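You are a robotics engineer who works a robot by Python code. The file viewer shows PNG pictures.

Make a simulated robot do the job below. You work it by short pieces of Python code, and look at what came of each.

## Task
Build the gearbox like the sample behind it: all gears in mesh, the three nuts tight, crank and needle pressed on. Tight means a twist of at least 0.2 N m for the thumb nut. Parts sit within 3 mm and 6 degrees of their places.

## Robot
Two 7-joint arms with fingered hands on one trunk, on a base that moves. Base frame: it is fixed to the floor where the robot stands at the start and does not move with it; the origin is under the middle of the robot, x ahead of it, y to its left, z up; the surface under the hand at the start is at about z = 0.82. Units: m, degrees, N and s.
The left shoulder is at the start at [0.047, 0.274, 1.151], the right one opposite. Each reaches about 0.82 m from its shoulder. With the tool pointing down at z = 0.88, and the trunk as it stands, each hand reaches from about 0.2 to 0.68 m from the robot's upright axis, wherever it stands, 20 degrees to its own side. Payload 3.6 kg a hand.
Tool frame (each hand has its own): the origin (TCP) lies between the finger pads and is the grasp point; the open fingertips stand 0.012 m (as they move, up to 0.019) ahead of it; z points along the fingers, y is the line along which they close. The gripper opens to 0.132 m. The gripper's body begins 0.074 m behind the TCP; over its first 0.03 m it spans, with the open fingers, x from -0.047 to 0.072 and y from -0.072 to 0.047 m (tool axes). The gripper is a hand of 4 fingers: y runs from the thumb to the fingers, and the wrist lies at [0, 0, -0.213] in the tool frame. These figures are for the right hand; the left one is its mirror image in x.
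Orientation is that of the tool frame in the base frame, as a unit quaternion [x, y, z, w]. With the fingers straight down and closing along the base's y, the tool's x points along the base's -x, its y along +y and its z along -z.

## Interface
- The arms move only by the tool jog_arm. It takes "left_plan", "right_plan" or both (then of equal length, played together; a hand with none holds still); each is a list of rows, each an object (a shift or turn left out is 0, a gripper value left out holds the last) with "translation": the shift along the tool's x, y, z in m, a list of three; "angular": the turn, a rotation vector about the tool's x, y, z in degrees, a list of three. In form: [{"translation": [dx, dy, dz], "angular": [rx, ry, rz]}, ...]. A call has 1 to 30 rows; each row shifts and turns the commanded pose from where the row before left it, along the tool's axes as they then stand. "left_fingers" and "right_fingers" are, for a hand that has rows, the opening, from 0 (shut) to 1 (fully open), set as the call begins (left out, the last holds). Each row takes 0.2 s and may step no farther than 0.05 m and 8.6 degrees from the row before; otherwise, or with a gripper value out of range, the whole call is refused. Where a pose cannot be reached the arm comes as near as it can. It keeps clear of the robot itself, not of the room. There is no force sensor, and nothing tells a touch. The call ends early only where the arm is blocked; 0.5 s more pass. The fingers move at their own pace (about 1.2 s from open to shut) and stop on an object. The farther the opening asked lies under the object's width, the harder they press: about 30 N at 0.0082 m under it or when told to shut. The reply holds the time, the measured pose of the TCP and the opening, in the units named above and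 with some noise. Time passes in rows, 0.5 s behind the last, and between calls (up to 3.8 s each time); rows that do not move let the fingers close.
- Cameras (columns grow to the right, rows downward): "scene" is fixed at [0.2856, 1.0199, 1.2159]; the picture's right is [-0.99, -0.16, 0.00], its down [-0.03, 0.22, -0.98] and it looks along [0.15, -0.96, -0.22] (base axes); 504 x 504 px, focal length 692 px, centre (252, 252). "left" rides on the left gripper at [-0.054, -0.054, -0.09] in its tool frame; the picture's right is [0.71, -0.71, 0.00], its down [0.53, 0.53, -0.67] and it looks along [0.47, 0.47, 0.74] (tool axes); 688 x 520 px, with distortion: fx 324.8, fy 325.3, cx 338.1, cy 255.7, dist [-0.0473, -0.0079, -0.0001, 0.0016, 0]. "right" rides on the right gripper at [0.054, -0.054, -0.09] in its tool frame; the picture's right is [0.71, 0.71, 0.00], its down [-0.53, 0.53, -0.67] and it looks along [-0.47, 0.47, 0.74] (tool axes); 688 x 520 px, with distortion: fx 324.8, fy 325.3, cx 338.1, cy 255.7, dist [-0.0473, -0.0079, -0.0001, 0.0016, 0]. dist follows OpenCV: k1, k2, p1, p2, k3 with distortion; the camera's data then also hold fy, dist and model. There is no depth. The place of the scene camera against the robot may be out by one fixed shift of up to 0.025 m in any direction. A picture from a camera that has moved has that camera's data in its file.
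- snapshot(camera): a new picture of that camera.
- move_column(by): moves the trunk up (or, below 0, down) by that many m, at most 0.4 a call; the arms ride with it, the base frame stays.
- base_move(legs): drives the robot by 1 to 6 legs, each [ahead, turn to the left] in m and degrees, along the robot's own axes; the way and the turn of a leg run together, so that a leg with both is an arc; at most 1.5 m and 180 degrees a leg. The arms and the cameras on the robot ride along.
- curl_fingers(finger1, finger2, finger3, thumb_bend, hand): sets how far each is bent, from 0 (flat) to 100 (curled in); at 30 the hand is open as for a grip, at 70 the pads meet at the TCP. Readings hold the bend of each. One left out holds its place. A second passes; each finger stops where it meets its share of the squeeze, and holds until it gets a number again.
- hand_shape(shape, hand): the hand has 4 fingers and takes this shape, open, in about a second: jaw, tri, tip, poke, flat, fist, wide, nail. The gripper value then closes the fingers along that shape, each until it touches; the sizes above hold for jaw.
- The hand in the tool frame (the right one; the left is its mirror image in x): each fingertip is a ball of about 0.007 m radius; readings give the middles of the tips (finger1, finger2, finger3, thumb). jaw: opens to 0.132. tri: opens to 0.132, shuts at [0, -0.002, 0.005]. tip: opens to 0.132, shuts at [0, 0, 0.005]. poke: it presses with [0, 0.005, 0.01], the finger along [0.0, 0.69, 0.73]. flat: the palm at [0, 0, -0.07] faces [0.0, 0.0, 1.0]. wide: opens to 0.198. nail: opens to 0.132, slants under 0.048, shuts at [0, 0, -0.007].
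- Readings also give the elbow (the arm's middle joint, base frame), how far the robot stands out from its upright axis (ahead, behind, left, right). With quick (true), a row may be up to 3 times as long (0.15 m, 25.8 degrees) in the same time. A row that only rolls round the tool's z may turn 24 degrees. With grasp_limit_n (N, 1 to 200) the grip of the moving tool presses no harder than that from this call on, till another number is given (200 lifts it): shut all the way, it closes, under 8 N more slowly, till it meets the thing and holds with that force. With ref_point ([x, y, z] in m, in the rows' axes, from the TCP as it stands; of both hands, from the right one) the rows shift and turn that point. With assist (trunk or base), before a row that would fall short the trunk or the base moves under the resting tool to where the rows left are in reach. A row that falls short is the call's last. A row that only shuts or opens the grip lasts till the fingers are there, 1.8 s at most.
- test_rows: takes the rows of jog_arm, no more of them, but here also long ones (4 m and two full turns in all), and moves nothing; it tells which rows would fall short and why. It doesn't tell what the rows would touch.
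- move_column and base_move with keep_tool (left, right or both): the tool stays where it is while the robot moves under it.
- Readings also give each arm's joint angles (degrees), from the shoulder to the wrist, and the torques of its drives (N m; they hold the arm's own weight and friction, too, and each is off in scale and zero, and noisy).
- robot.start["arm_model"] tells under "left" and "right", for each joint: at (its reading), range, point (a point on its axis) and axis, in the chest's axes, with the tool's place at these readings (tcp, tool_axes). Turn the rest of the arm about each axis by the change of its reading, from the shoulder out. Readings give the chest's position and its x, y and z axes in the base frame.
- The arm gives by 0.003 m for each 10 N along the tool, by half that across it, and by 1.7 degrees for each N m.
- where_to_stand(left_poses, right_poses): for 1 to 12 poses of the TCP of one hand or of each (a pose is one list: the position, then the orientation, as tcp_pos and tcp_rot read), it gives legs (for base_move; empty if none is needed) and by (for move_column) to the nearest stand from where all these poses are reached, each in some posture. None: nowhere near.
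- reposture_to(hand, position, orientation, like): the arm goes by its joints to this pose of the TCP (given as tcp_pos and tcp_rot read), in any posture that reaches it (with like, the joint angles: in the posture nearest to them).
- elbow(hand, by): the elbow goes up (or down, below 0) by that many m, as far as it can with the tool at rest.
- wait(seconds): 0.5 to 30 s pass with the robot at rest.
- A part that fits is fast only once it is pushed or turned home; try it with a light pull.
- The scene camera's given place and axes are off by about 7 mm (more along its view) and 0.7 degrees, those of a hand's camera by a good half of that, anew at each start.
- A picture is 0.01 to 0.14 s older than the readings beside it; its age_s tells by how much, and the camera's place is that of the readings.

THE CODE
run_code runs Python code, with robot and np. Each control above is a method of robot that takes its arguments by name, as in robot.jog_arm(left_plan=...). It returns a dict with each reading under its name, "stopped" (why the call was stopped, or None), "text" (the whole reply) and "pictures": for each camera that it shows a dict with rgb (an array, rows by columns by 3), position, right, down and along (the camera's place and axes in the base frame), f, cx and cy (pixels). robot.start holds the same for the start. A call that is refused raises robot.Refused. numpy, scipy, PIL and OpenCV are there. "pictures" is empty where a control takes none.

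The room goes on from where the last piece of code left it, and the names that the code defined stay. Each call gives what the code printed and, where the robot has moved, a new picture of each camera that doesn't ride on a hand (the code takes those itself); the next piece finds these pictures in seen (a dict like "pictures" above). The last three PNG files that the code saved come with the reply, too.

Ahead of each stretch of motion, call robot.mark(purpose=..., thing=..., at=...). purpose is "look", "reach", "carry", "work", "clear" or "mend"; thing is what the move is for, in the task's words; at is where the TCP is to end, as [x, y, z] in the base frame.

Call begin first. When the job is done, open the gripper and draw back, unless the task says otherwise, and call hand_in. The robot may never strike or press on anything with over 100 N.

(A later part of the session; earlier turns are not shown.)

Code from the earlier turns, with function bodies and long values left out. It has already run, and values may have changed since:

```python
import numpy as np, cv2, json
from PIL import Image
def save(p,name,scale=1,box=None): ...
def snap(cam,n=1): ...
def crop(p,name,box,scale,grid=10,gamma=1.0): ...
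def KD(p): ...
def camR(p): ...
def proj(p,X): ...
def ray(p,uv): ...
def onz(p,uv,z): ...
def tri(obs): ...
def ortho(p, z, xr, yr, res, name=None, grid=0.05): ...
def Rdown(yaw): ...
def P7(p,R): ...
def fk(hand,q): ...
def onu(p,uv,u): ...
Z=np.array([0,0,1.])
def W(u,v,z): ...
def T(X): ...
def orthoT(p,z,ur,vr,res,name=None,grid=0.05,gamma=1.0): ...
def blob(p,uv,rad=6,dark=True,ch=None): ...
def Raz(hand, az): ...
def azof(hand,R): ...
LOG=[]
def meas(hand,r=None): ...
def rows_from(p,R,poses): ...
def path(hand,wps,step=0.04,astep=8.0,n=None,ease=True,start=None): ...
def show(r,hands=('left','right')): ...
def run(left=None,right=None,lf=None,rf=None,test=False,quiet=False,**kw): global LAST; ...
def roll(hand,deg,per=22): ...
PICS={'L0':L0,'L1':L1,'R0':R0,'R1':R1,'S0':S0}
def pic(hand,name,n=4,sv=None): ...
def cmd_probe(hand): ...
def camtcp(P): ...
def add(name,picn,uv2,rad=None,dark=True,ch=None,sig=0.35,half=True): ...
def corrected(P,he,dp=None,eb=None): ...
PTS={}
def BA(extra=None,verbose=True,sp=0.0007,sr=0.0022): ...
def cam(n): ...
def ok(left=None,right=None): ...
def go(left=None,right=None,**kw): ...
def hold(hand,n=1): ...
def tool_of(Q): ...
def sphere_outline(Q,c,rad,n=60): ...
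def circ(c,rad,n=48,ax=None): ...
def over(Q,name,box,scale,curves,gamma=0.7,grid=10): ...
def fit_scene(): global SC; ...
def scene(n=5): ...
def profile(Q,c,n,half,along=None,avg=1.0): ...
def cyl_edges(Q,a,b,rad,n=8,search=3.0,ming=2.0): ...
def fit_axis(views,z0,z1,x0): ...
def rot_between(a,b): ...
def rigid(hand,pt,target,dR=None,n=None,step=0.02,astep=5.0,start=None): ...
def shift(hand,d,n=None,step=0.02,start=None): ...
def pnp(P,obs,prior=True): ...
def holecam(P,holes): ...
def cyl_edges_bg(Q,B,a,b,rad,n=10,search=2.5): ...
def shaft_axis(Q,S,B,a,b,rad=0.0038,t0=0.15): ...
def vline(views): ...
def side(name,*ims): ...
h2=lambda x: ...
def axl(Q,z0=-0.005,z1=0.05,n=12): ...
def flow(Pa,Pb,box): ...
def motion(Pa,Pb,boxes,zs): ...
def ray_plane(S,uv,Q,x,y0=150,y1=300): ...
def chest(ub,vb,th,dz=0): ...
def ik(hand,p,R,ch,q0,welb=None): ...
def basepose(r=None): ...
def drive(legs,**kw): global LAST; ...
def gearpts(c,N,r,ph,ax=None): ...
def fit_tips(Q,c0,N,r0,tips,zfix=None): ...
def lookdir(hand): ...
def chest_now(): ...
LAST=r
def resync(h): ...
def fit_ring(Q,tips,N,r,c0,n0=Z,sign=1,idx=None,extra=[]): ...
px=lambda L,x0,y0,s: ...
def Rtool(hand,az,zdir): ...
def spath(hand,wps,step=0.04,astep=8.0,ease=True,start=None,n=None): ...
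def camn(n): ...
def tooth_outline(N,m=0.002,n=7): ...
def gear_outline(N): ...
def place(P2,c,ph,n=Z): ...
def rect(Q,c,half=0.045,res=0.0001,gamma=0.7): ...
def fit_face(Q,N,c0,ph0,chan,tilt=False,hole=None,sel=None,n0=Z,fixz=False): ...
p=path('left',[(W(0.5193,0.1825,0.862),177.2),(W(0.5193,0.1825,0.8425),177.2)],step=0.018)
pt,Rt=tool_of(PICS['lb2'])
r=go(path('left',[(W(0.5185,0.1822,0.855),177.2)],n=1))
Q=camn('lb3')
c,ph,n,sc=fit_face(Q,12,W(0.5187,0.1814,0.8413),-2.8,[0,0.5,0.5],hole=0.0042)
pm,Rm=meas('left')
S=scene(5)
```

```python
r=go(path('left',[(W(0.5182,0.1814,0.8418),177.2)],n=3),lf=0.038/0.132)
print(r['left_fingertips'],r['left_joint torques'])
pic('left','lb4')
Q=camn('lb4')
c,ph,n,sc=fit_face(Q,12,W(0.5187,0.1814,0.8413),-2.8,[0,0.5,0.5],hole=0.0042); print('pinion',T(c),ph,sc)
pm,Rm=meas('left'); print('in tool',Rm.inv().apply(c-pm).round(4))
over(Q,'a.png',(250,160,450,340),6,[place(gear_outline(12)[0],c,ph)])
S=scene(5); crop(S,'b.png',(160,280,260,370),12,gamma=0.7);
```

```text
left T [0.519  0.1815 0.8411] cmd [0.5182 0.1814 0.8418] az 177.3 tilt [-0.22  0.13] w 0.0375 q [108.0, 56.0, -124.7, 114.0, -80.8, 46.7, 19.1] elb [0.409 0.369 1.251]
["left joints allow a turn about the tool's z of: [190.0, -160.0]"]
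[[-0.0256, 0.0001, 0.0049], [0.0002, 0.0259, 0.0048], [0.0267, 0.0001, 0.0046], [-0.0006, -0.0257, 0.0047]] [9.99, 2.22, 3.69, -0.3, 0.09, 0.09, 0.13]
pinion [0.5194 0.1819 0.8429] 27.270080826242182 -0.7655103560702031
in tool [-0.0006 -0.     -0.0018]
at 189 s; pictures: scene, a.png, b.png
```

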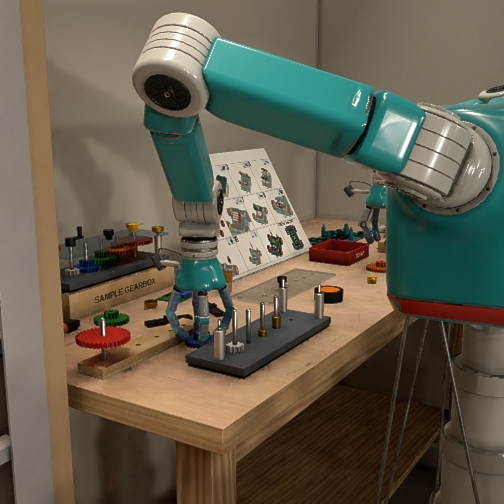

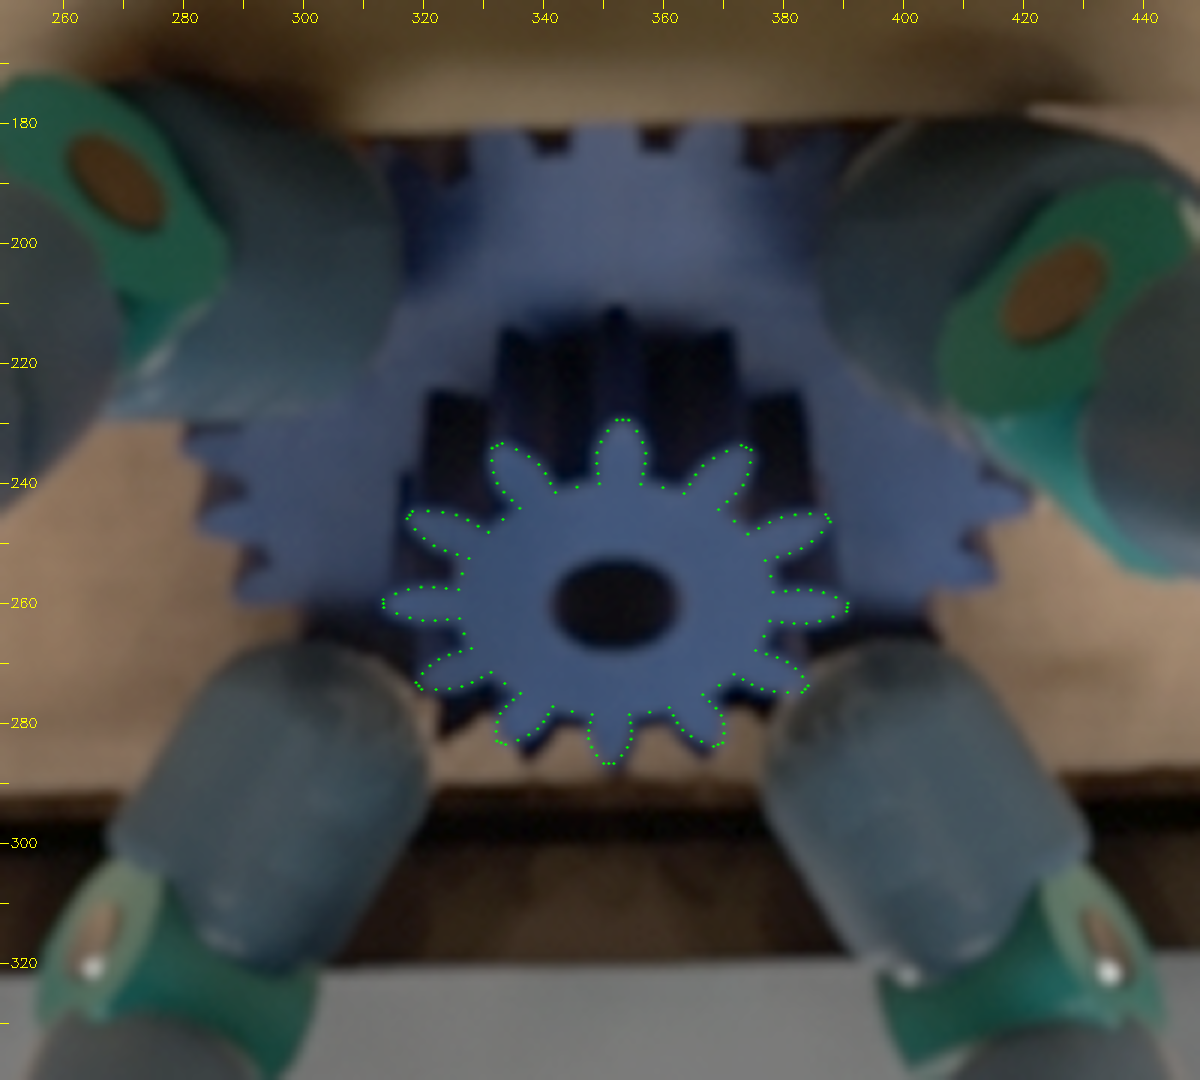

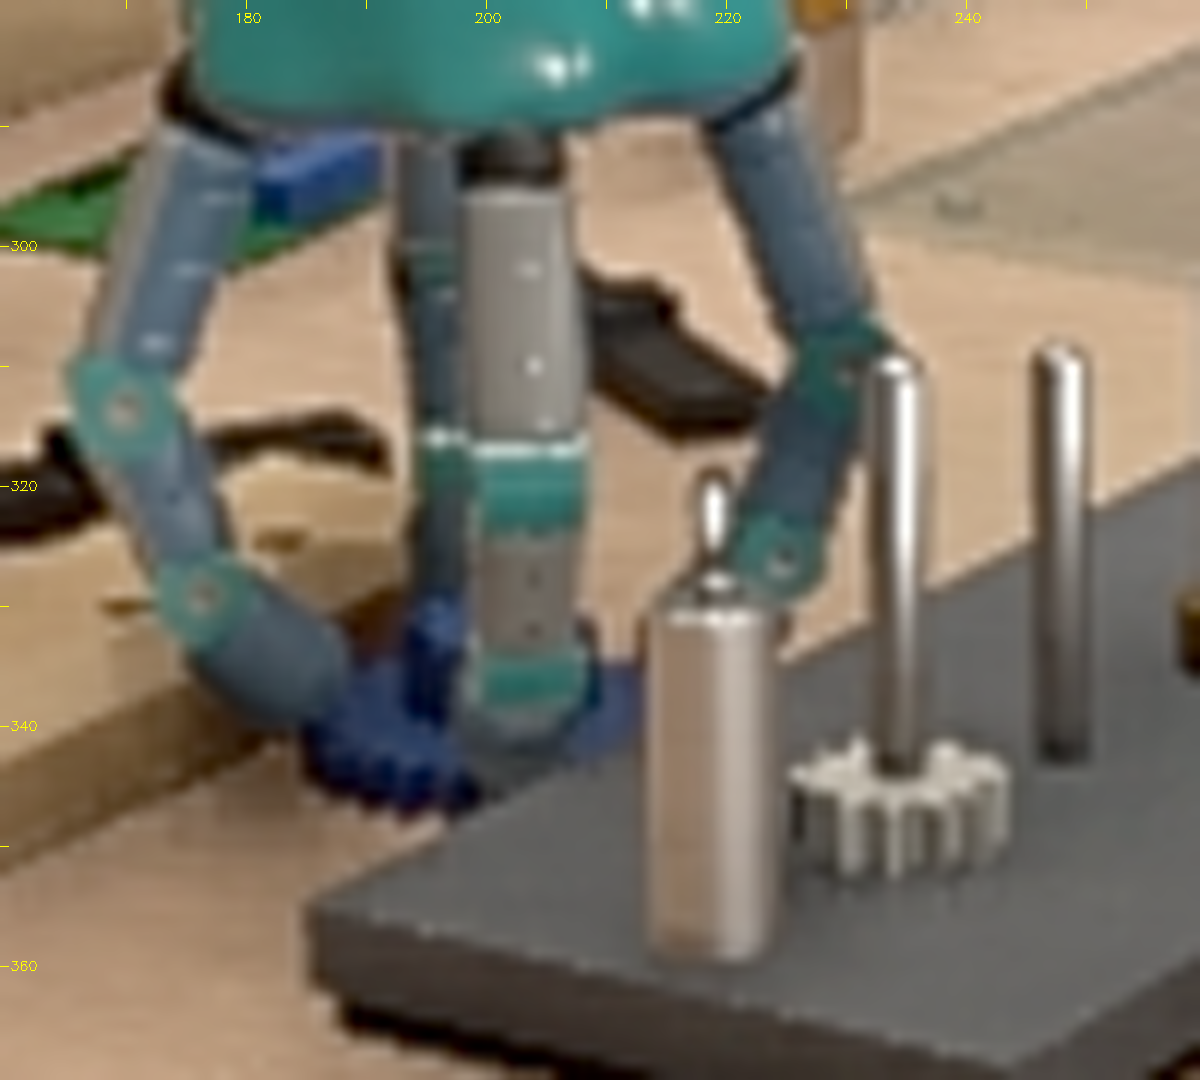

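```python
r=go(path('left',[(W(0.5182,0.1814,0.8402),177.2)],n=2),lf=0.0285/0.132)
print(r['left_fingertips'],r['left_joint torques'])
pic('left','lb5')
Q=camn('lb5')
c,ph,n,sc=fit_face(Q,12,W(0.5187,0.1814,0.8413),-2.8,[0,0.5,0.5],hole=0.0042); print('pinion',T(c),ph,sc)
pm,Rm=meas('left'); print('in tool',Rm.inv().apply(c-pm).round(4))
over(Q,'a.png',(250,160,450,340),6,[place(gear_outline(12)[0],c,ph)])
S=scene(5); crop(S,'b.png',(160,280,260,370),12,gamma=0.7);
```

```text
left T [0.5192 0.1814 0.8408] cmd [0.5182 0.1814 0.8402] az 177.3 tilt [-0.06  0.1 ] w 0.0274 q [107.9, 56.0, -124.7, 114.0, -80.9, 46.6, 19.2] elb [0.409 0.369 1.251]
["left joints allow a turn about the tool's z of: [190.0, -160.0]"]
[[-0.021, -0.0002, 0.0049], [-0.0007, 0.0207, 0.0054], [0.0207, 0.0003, 0.0054], [0.0004, -0.0197, 0.0045]] [8.9, 1.94, 2.84, 0.41, 0.06, 0.09, 0.12]
pinion [0.5208 0.1824 0.8435] 27.376137025464047 -0.75918561981065
in tool [-0.0018 -0.0004 -0.0027]
at 191 s; pictures: scene, a.png, b.png
```

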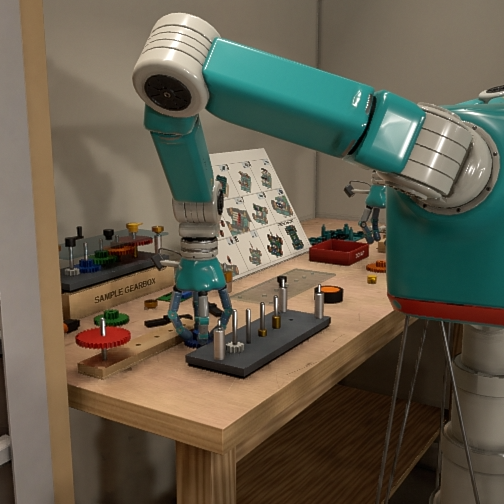

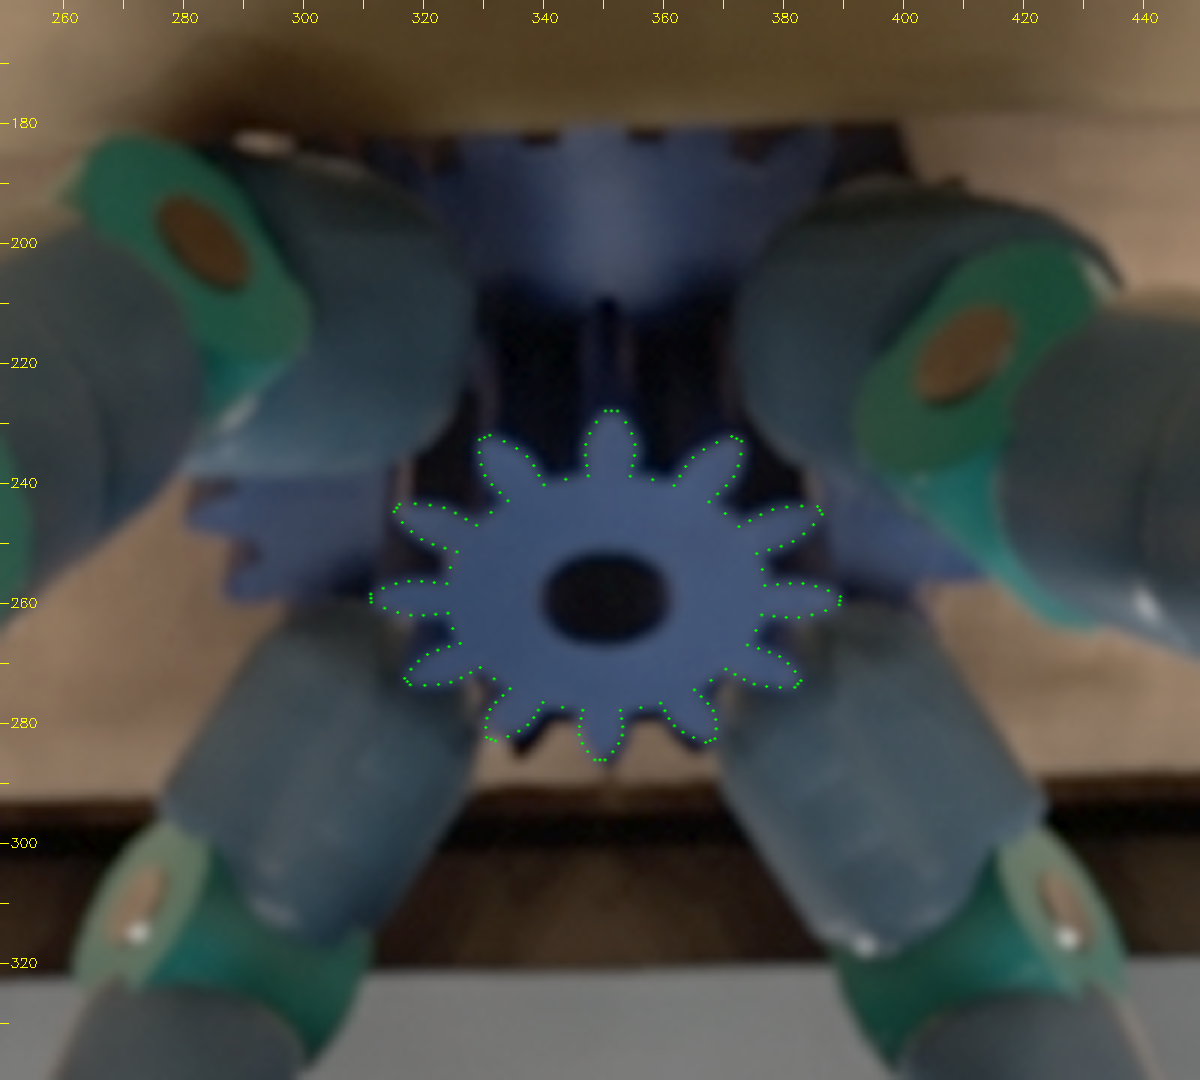

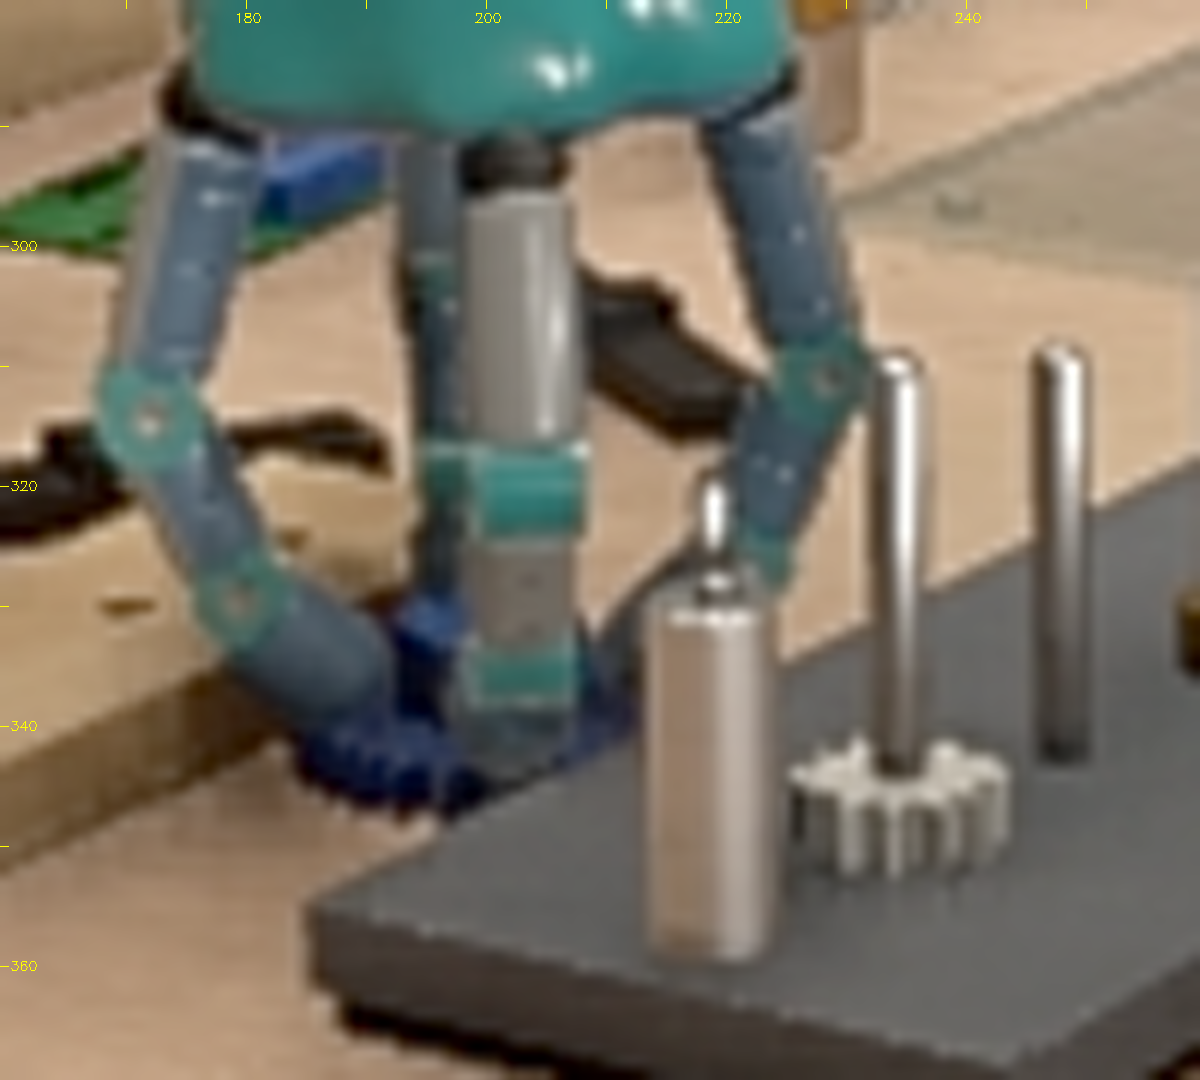

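```python
Q1=camn('lb1'); Q5=camn('lb4')
ims=[crop(Q1,'a.png',(310,285,380,400),8,gamma=0.7),crop(Q5,'a.png',(280,360,400,520),6,gamma=0.7)]
H=max(i.shape[0] for i in ims); Image.fromarray(np.concatenate([np.pad(i,((0,H-i.shape[0]),(0,0),(0,0))) for i in ims],1)).save('a.png')
for nme in ('h1','h2','h3','h4'):
    X=PTS[nme].copy(); X[2]=0.840; Y=X+0.055*Z
    print(nme,proj(Q1,[X,Y]).round(1).tolist(),proj(Q5,[X,Y]).round(1).tolist(),proj(S,[X+0.003*Z,Y+0.003*Z]).round(1).tolist())
print(proj(S,[W(0.5187,0.1815,0.8445)]))
```

```text
h1 [[285.6, 303.1], [273.7, 379.2]] [[286.2, 377.2], [271.6, 490.8]] [[234.7, 350.1], [234.6, 315.4]]
h2 [[341.4, 303.4], [341.8, 379.8]] [[353.4, 376.8], [356.3, 491.8]] [[248.0, 342.8], [248.0, 309.0]]
h3 [[403.2, 303.5], [417.3, 379.8]] [[428.9, 375.5], [451.8, 490.4]] [[261.8, 335.1], [262.0, 302.4]]
h4 [[470.3, 303.6], [498.6, 379.1]] [[511.3, 373.4], [553.9, 485.5]] [[276.1, 327.3], [276.5, 295.6]]
[[201.1979 331.5517]]
at 191 s; pictures: a.png
```

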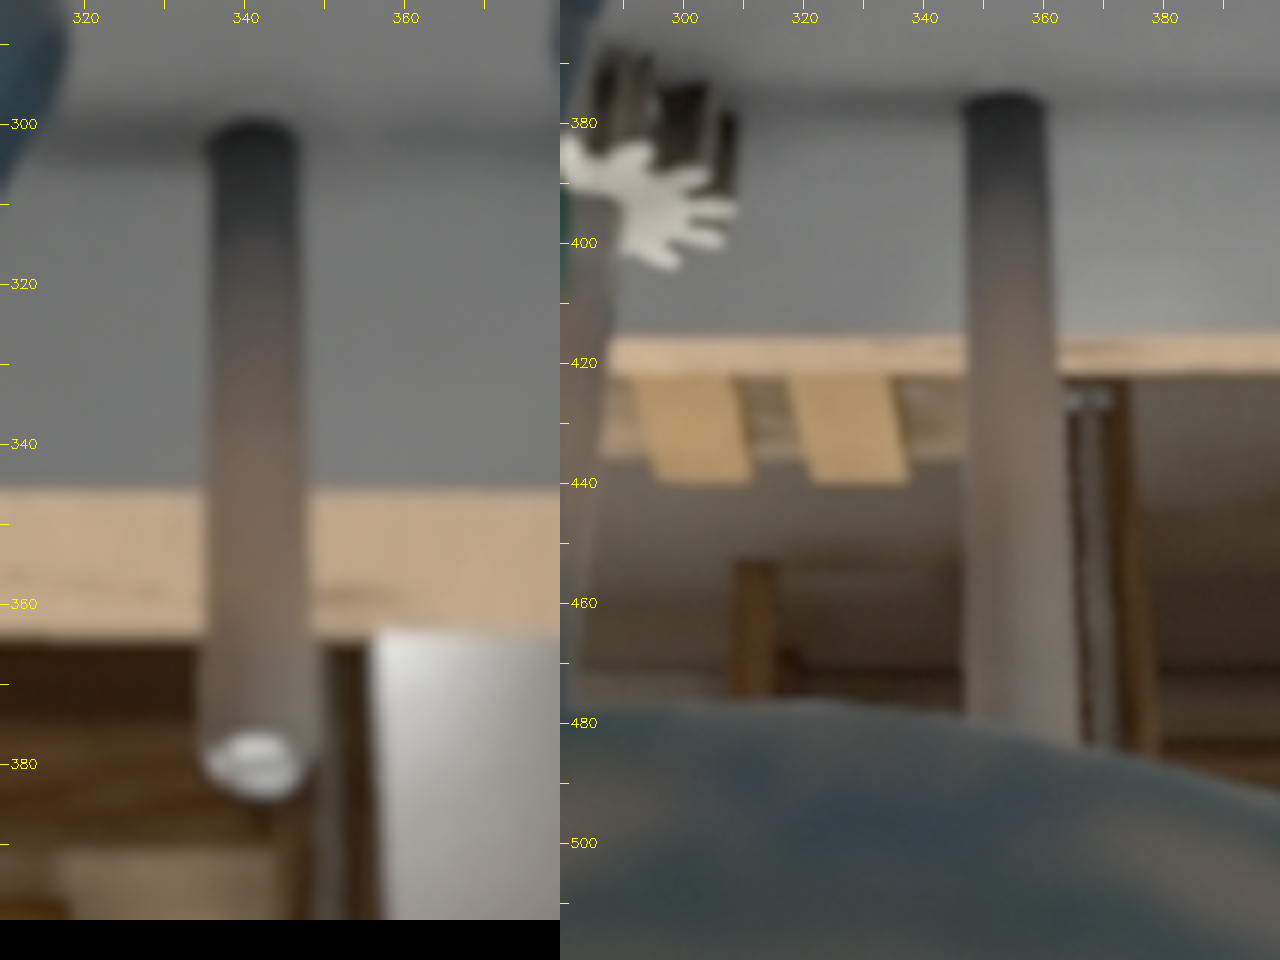

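```python
for nm in ('lb2','lb4','lb5'):
    Q=camn(nm); X=PTS['h1'].copy(); X[2]=0.849
    c,ph,n,sc=fit_face(Q,12,X,0,[.3,.3,.3],sel=lambda a: np.sin(np.radians(a))<0.1,fixz=True); print(nm,T(c),ph,sc)
over(Q,'a.png',(260,360,320,420),16,[place(gear_outline(12)[0],c,ph)])
r=run(hold('left',1),lf=0.0212/0.132)
print(r['left_fingertips'],r['left_joint torques'])
pic('left','lb6')
Q=camn('lb6')
c,ph,n,sc=fit_face(Q,12,W(0.5187,0.1814,0.843),-2.8,[0,0.5,0.5],hole=0.0042); print('pinion',T(c),ph,sc)
over(Q,'b.png',(250,160,450,340),6,[place(gear_outline(12)[0],c,ph)]); print(proj(Q,c));
```

```text
lb2 [0.4284 0.2202 0.849 ] 29.57340259312762 -0.5328728932906885
lb4 [0.4266 0.2211 0.849 ] 28.220337296899327 -0.6669383456514318
lb5 [0.426  0.2212 0.849 ] 29.624257027650717 -0.5394151488965689
left T [0.5171 0.1823 0.8395] cmd [0.5182 0.1814 0.8402] az 177.3 tilt [-0.06  0.1 ] w 0.0256 q [107.8, 55.9, -124.8, 114.0, -81.1, 46.5, 19.3] elb [0.409 0.366 1.25 ]
["left joints allow a turn about the tool's z of: [190.0, -160.0]"]
[[-0.016, -0.0003, 0.0032], [-0.0007, 0.0163, 0.0032], [0.0164, 0.0003, 0.0026], [-0.0005, -0.0161, 0.0043]] [9.52, 2.35, 3.4, 0.07, -0.01, 0.1, 0.15]
pinion [0.5188 0.1829 0.8427] 27.423307214159323 -0.5514830842747002
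[[350.362  262.2275]]
at 191 s; pictures: scene, a.png, b.png
```

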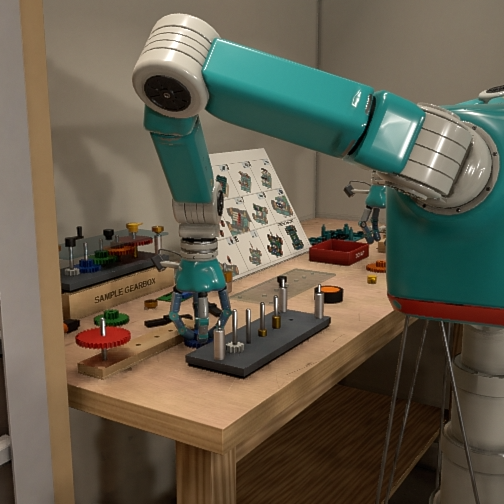

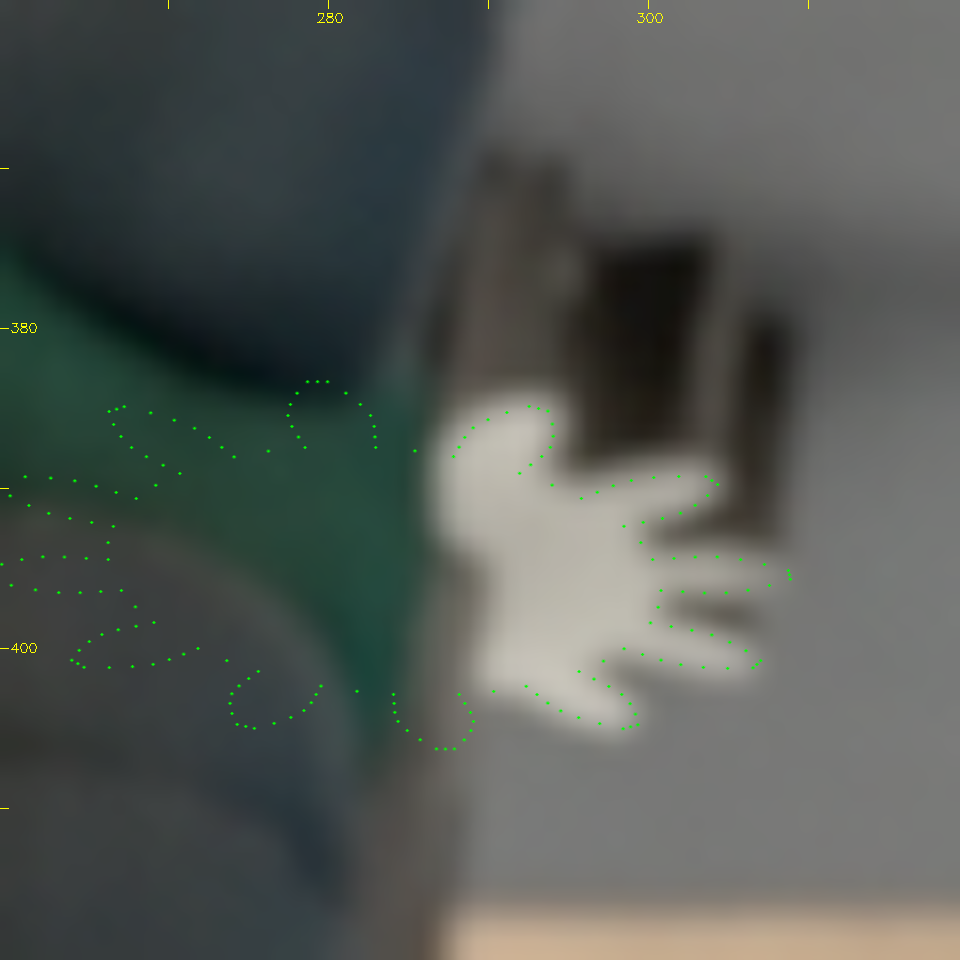

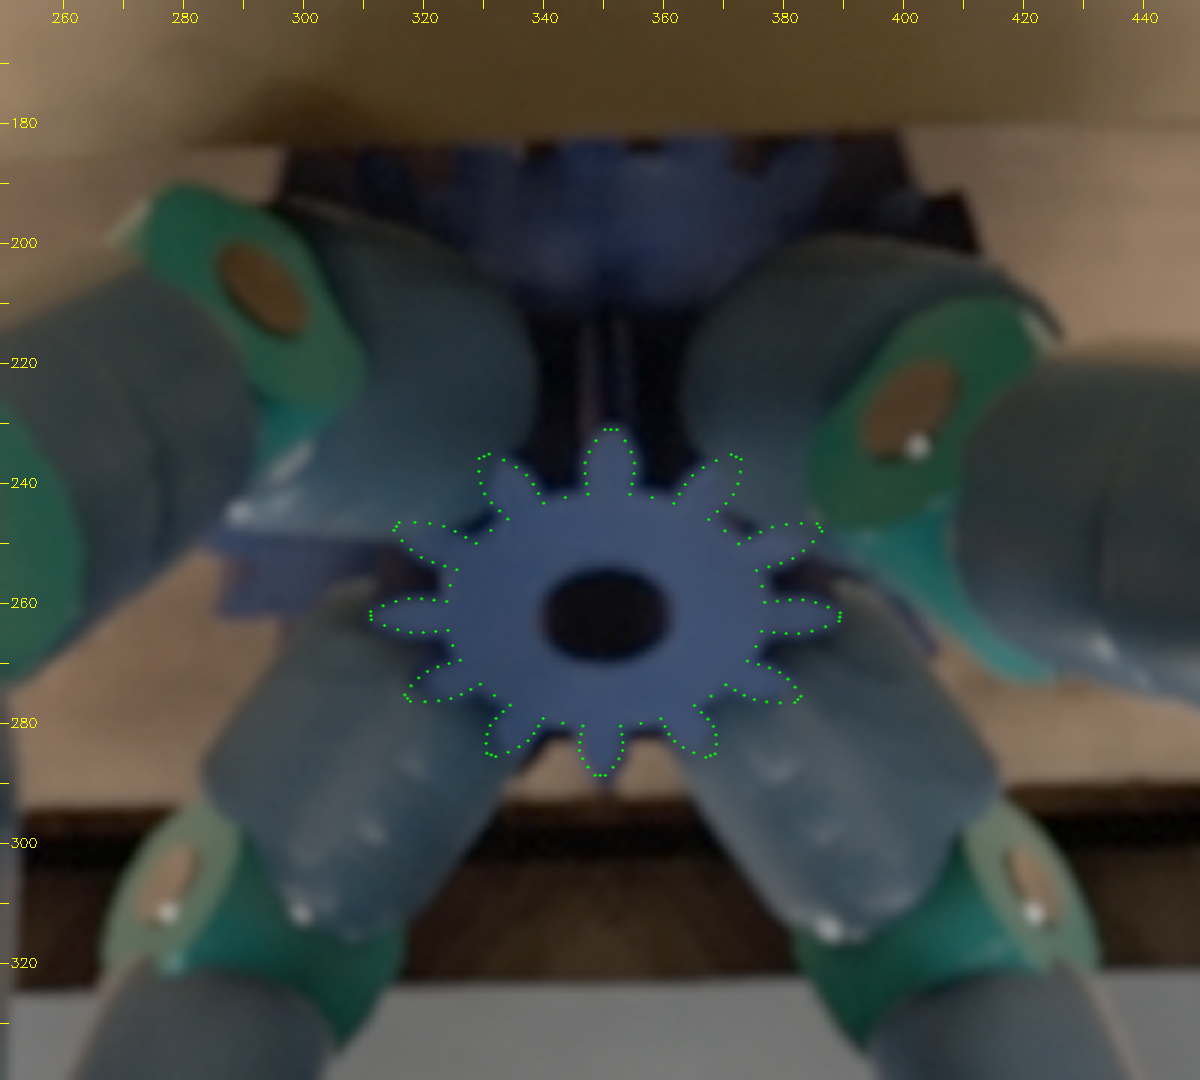

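```python
robot.mark(purpose='carry',thing='blue gear',at=W(0.4278,0.1818,0.858).tolist())
p=path('left',[(W(0.515,0.1815,0.885),177.2),(W(0.478,0.1816,0.921),177.2),(W(0.4278,0.1818,0.9185),177.2)],step=0.026)
print(len(p))
r=go(p)
print(r['left_fingertips'],r['left_joint torques'])
pic('left','lb7',n=3); S=scene(4)
Q=camn('lb7'); pm,Rm=meas('left')
c,ph,n,sc=fit_face(Q,12,pm+0.003*Z,-2.8,[0,0.5,0.5],hole=0.0042); print('pinion',T(c),ph,sc,proj(Q,c))
over(Q,'a.png',(250,140,450,340),6,[place(gear_outline(12)[0],c,ph)]); crop(S,'b.png',(205,265,295,355),12,gamma=0.7);
```

```text
7
left T [0.4278 0.1827 0.916 ] cmd [0.4278 0.1818 0.9185] az 177.3 tilt [-0.06  0.1 ] w 0.0243 q [121.2, 67.7, -125.2, 136.7, -82.2, 52.1, 30.4] elb [0.351 0.401 1.307]
["left joints allow a turn about the tool's z of: [200.0, -150.0]"]
[[-0.016, -0.0001, 0.0037], [0.0002, 0.0166, 0.0051], [0.0158, 0.0001, 0.0045], [-0.0005, -0.0161, 0.0043]] [7.67, -0.72, 3.47, -0.16, 0.05, 0.1, 0.18]
pinion [0.4301 0.1837 0.9206] 27.496317243832166 -0.59191458546933 [[350.4524 260.7782]]
at 193 s; pictures: scene, a.png, b.png
```

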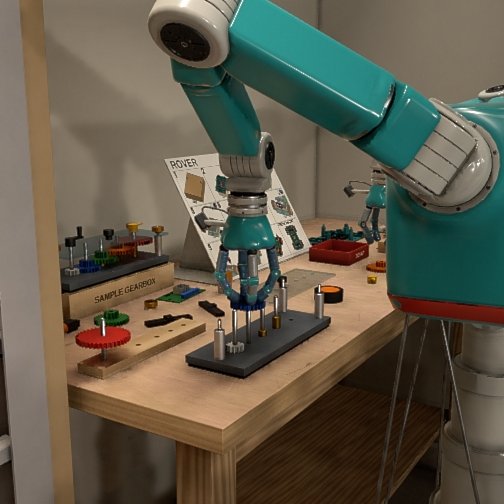

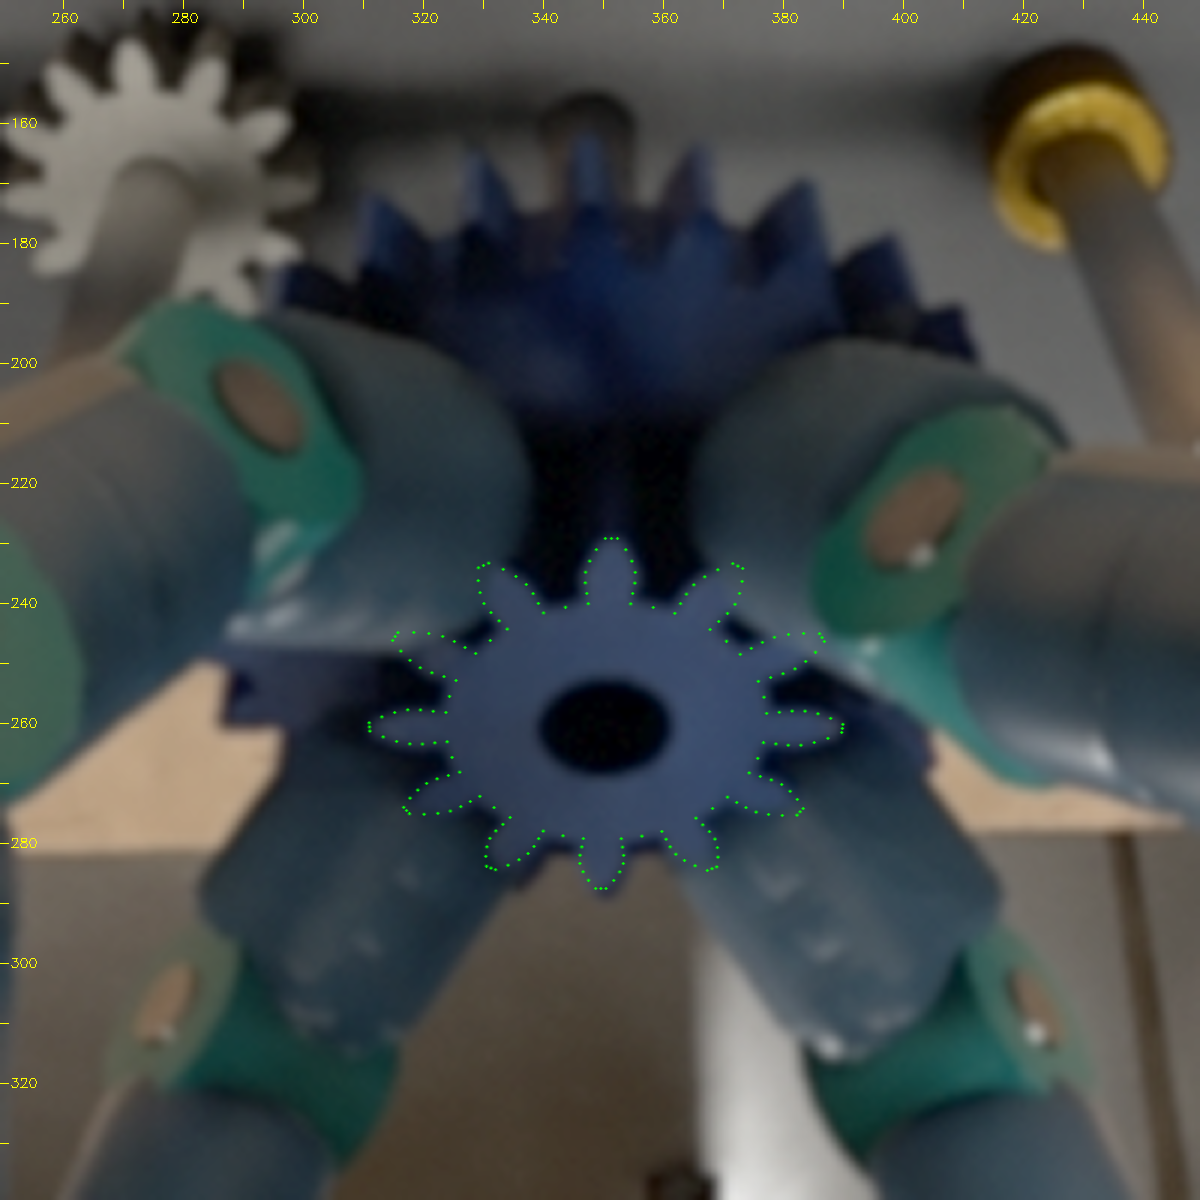

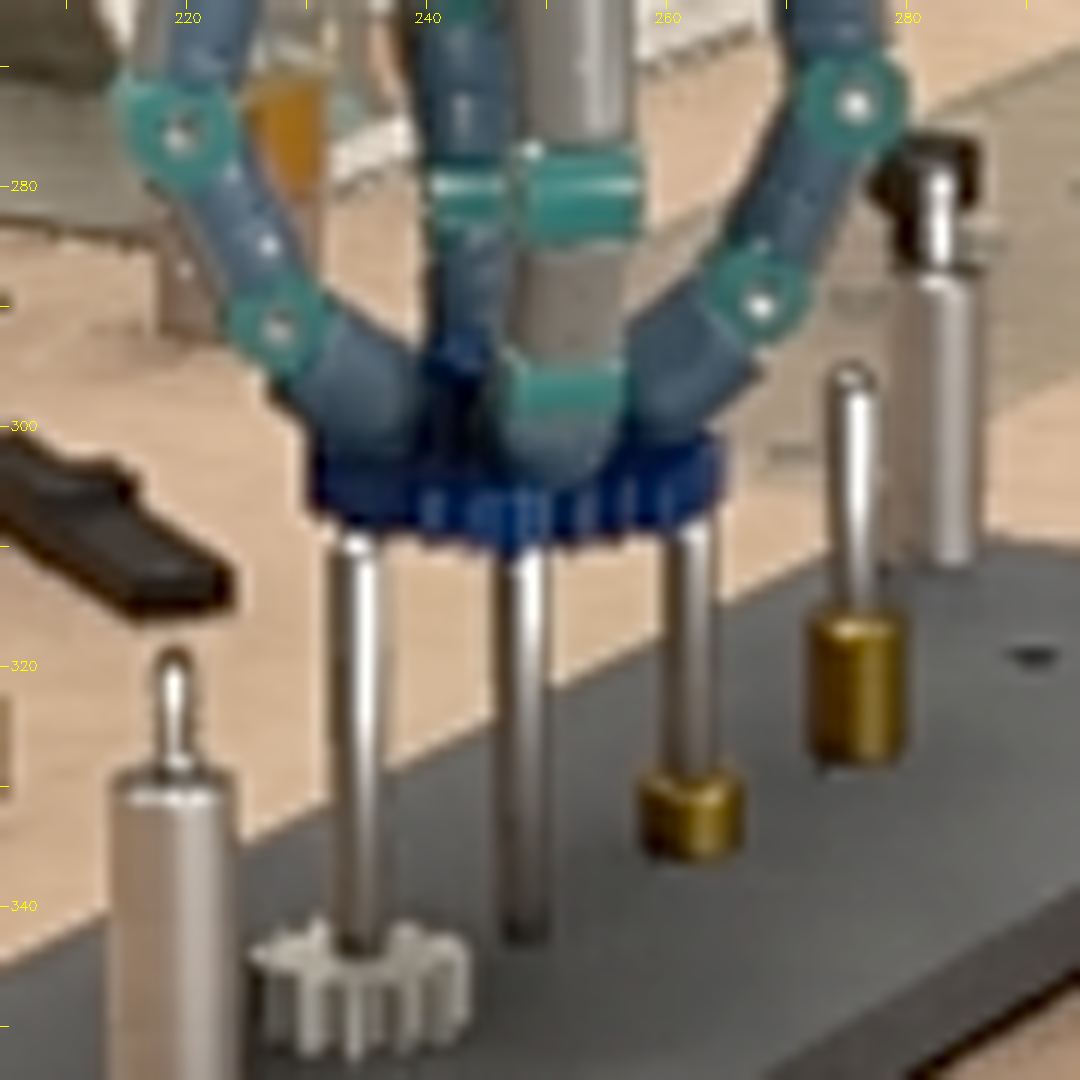

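```python
print(proj(Q,[c,c-0.02*Z,c-0.08*Z]), T(onz(Q,(347.3,161.5),0.8405)))
t0=LAST['left_joint torques']
r=go(path('left',[(W(0.4272,0.1817,0.9075),177.2)],n=3))
print(r['left_fingertips'],t0,r['left_joint torques'])
pic('left','lb8',n=3); S=scene(4)
Q=camn('lb8'); pm,Rm=meas('left')
crop(Q,'a.png',(230,120,470,340),5,gamma=0.7); crop(S,'b.png',(205,265,295,355),12,gamma=0.7);
```

```text
[[350.4524 260.7782]
 [349.4288 226.8824]
 [347.4105 160.1911]] [0.4293 0.1837 0.8405]
left T [0.4274 0.1832 0.9063] cmd [0.4272 0.1817 0.9075] az 177.3 tilt [-0.22  0.13] w 0.0243 q [119.6, 66.7, -125.6, 136.5, -84.4, 51.0, 31.8] elb [0.358 0.397 1.3  ]
["left joints allow a turn about the tool's z of: [200.0, -140.0]"]
[[-0.016, -0.0001, 0.0037], [-0.0001, 0.0168, 0.0036], [0.017, -0.0006, 0.0034], [-0.0005, -0.0161, 0.0043]] [7.67, -0.72, 3.47, -0.16, 0.05, 0.1, 0.18] [7.85, -0.36, 3.49, 0.19, -0.03, 0.04, 0.23]
at 194 s; pictures: scene, a.png, b.png
```

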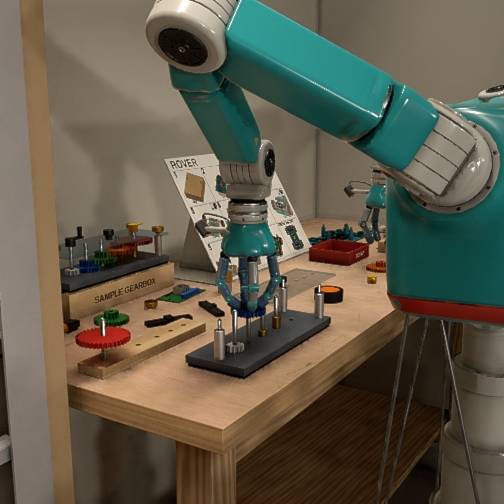

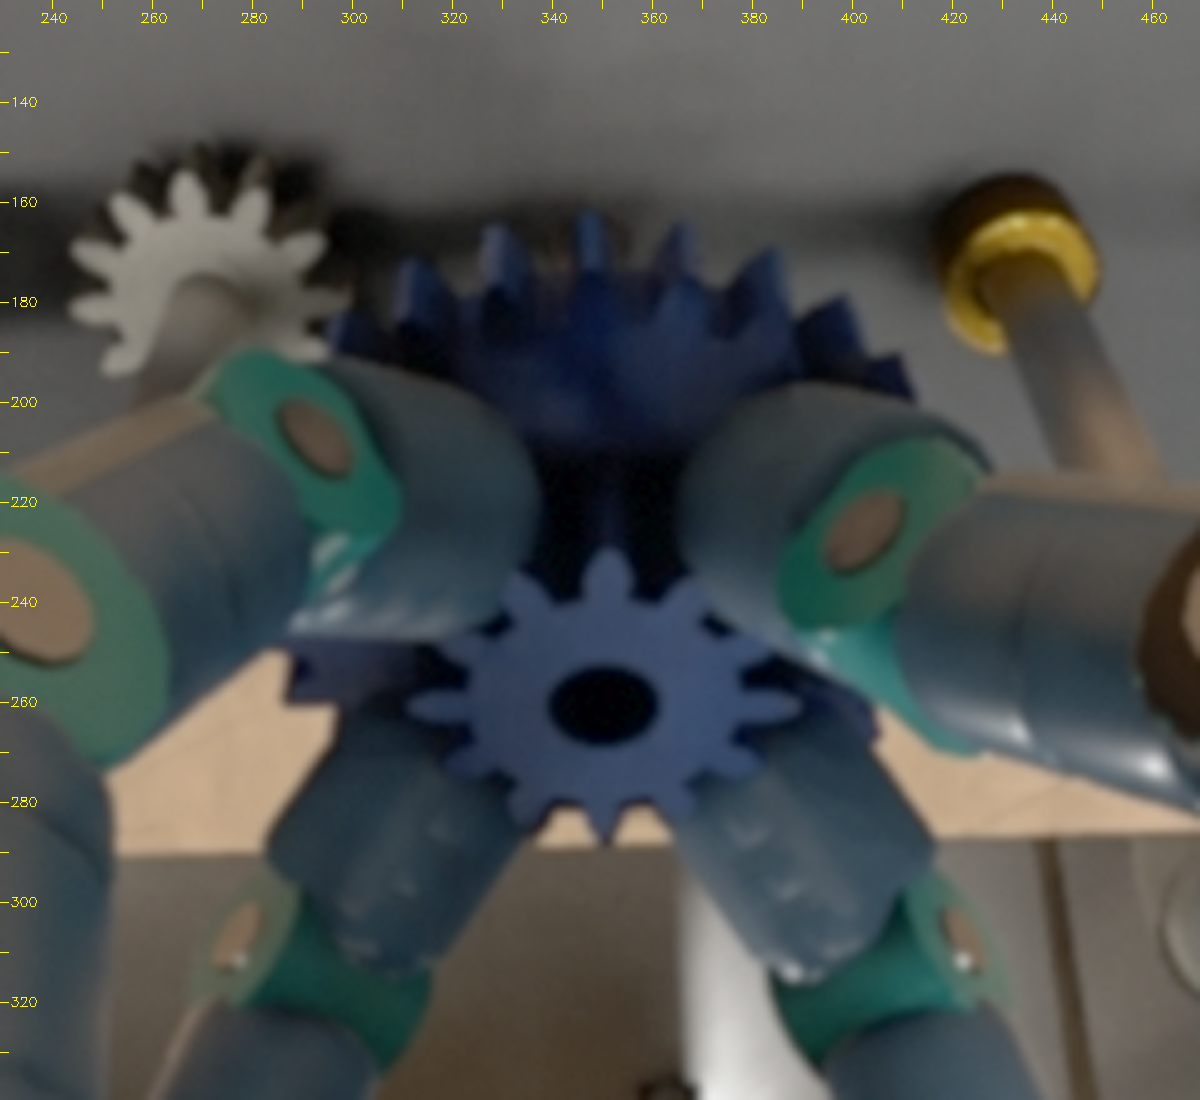

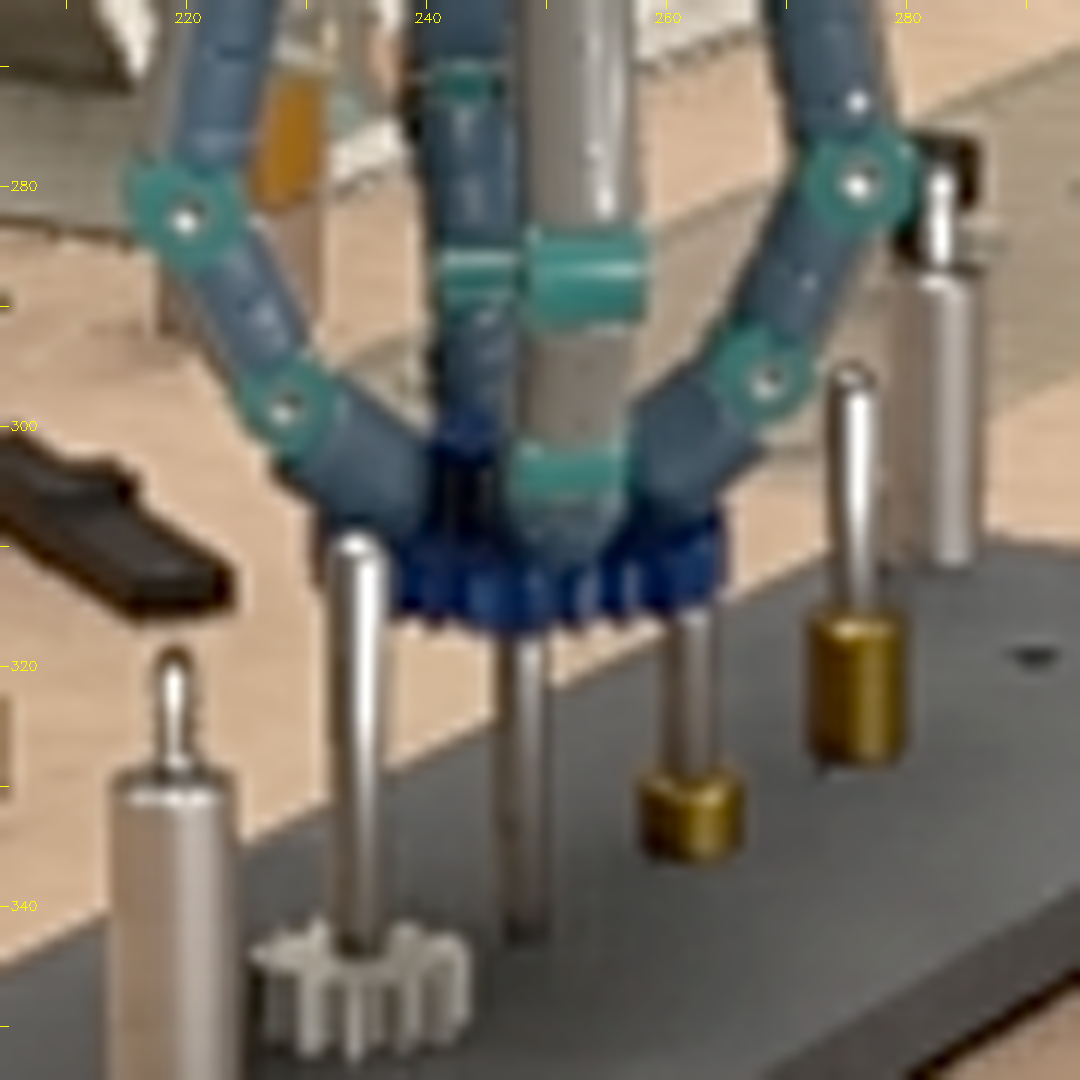

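```python
for nm in ('lb7','lb8'):
    Qx=camn(nm); X=PTS['h1'].copy(); X[2]=0.849
    cW,phW,n,sc=fit_face(Qx,12,X,0,[.3,.3,.3],sel=lambda a: np.cos(np.radians(a))>-0.1); print(nm,T(cW),phW,sc)
dW=(phW+15)%30-15
cb,phb,n,sc=fit_face(Q,12,pm+0.003*Z,-2.8,[0,0.5,0.5],hole=0.0042)
db=(-0.44+((phb+15)%30-15+2.82))+13.846*6.5-90
need=-12/26*dW-db; print(dW,db,need)
if abs(need)<3:
    r=go(path('left',[(W(0.4272,0.1815,0.872),177.2+need),(W(0.4272,0.1815,0.8645),177.2+need)],step=0.011))
    print(r['left_fingertips'],r['left_joint torques'])
    pic('left','lb9',n=3); S=scene(4)
    Q=camn('lb9'); pm,Rm=meas('left')
    crop(Q,'a.png',(200,140,480,360),5,gamma=0.7); crop(S,'b.png',(205,285,295,375),12,gamma=0.7);
```

```text
lb7 [0.431  0.2209 0.8528] 29.41698053086468 -0.876165517651773
lb8 [0.4307 0.2193 0.8521] 29.505653482895802 -0.8712647605608123
-0.49434651710419786 -0.2408646753016228 0.4690246062727911
left T [0.4271 0.1829 0.8635] cmd [0.4272 0.1815 0.8645] az 177.3 tilt [-0.22  0.13] w 0.0243 q [112.9, 62.7, -126.9, 135.1, -93.5, 47.5, 37.6] elb [0.379 0.389 1.275]
["left joints allow a turn about the tool's z of: [210.0, -130.0]"]
[[-0.016, -0.0001, 0.0037], [-0.0001, 0.0168, 0.0036], [0.017, -0.0006, 0.0034], [-0.0005, -0.0161, 0.0043]] [8.27, 0.31, 3.38, 0.91, -0.08, 0.05, 0.23]
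at 196 s; pictures: scene, a.png, b.png
```

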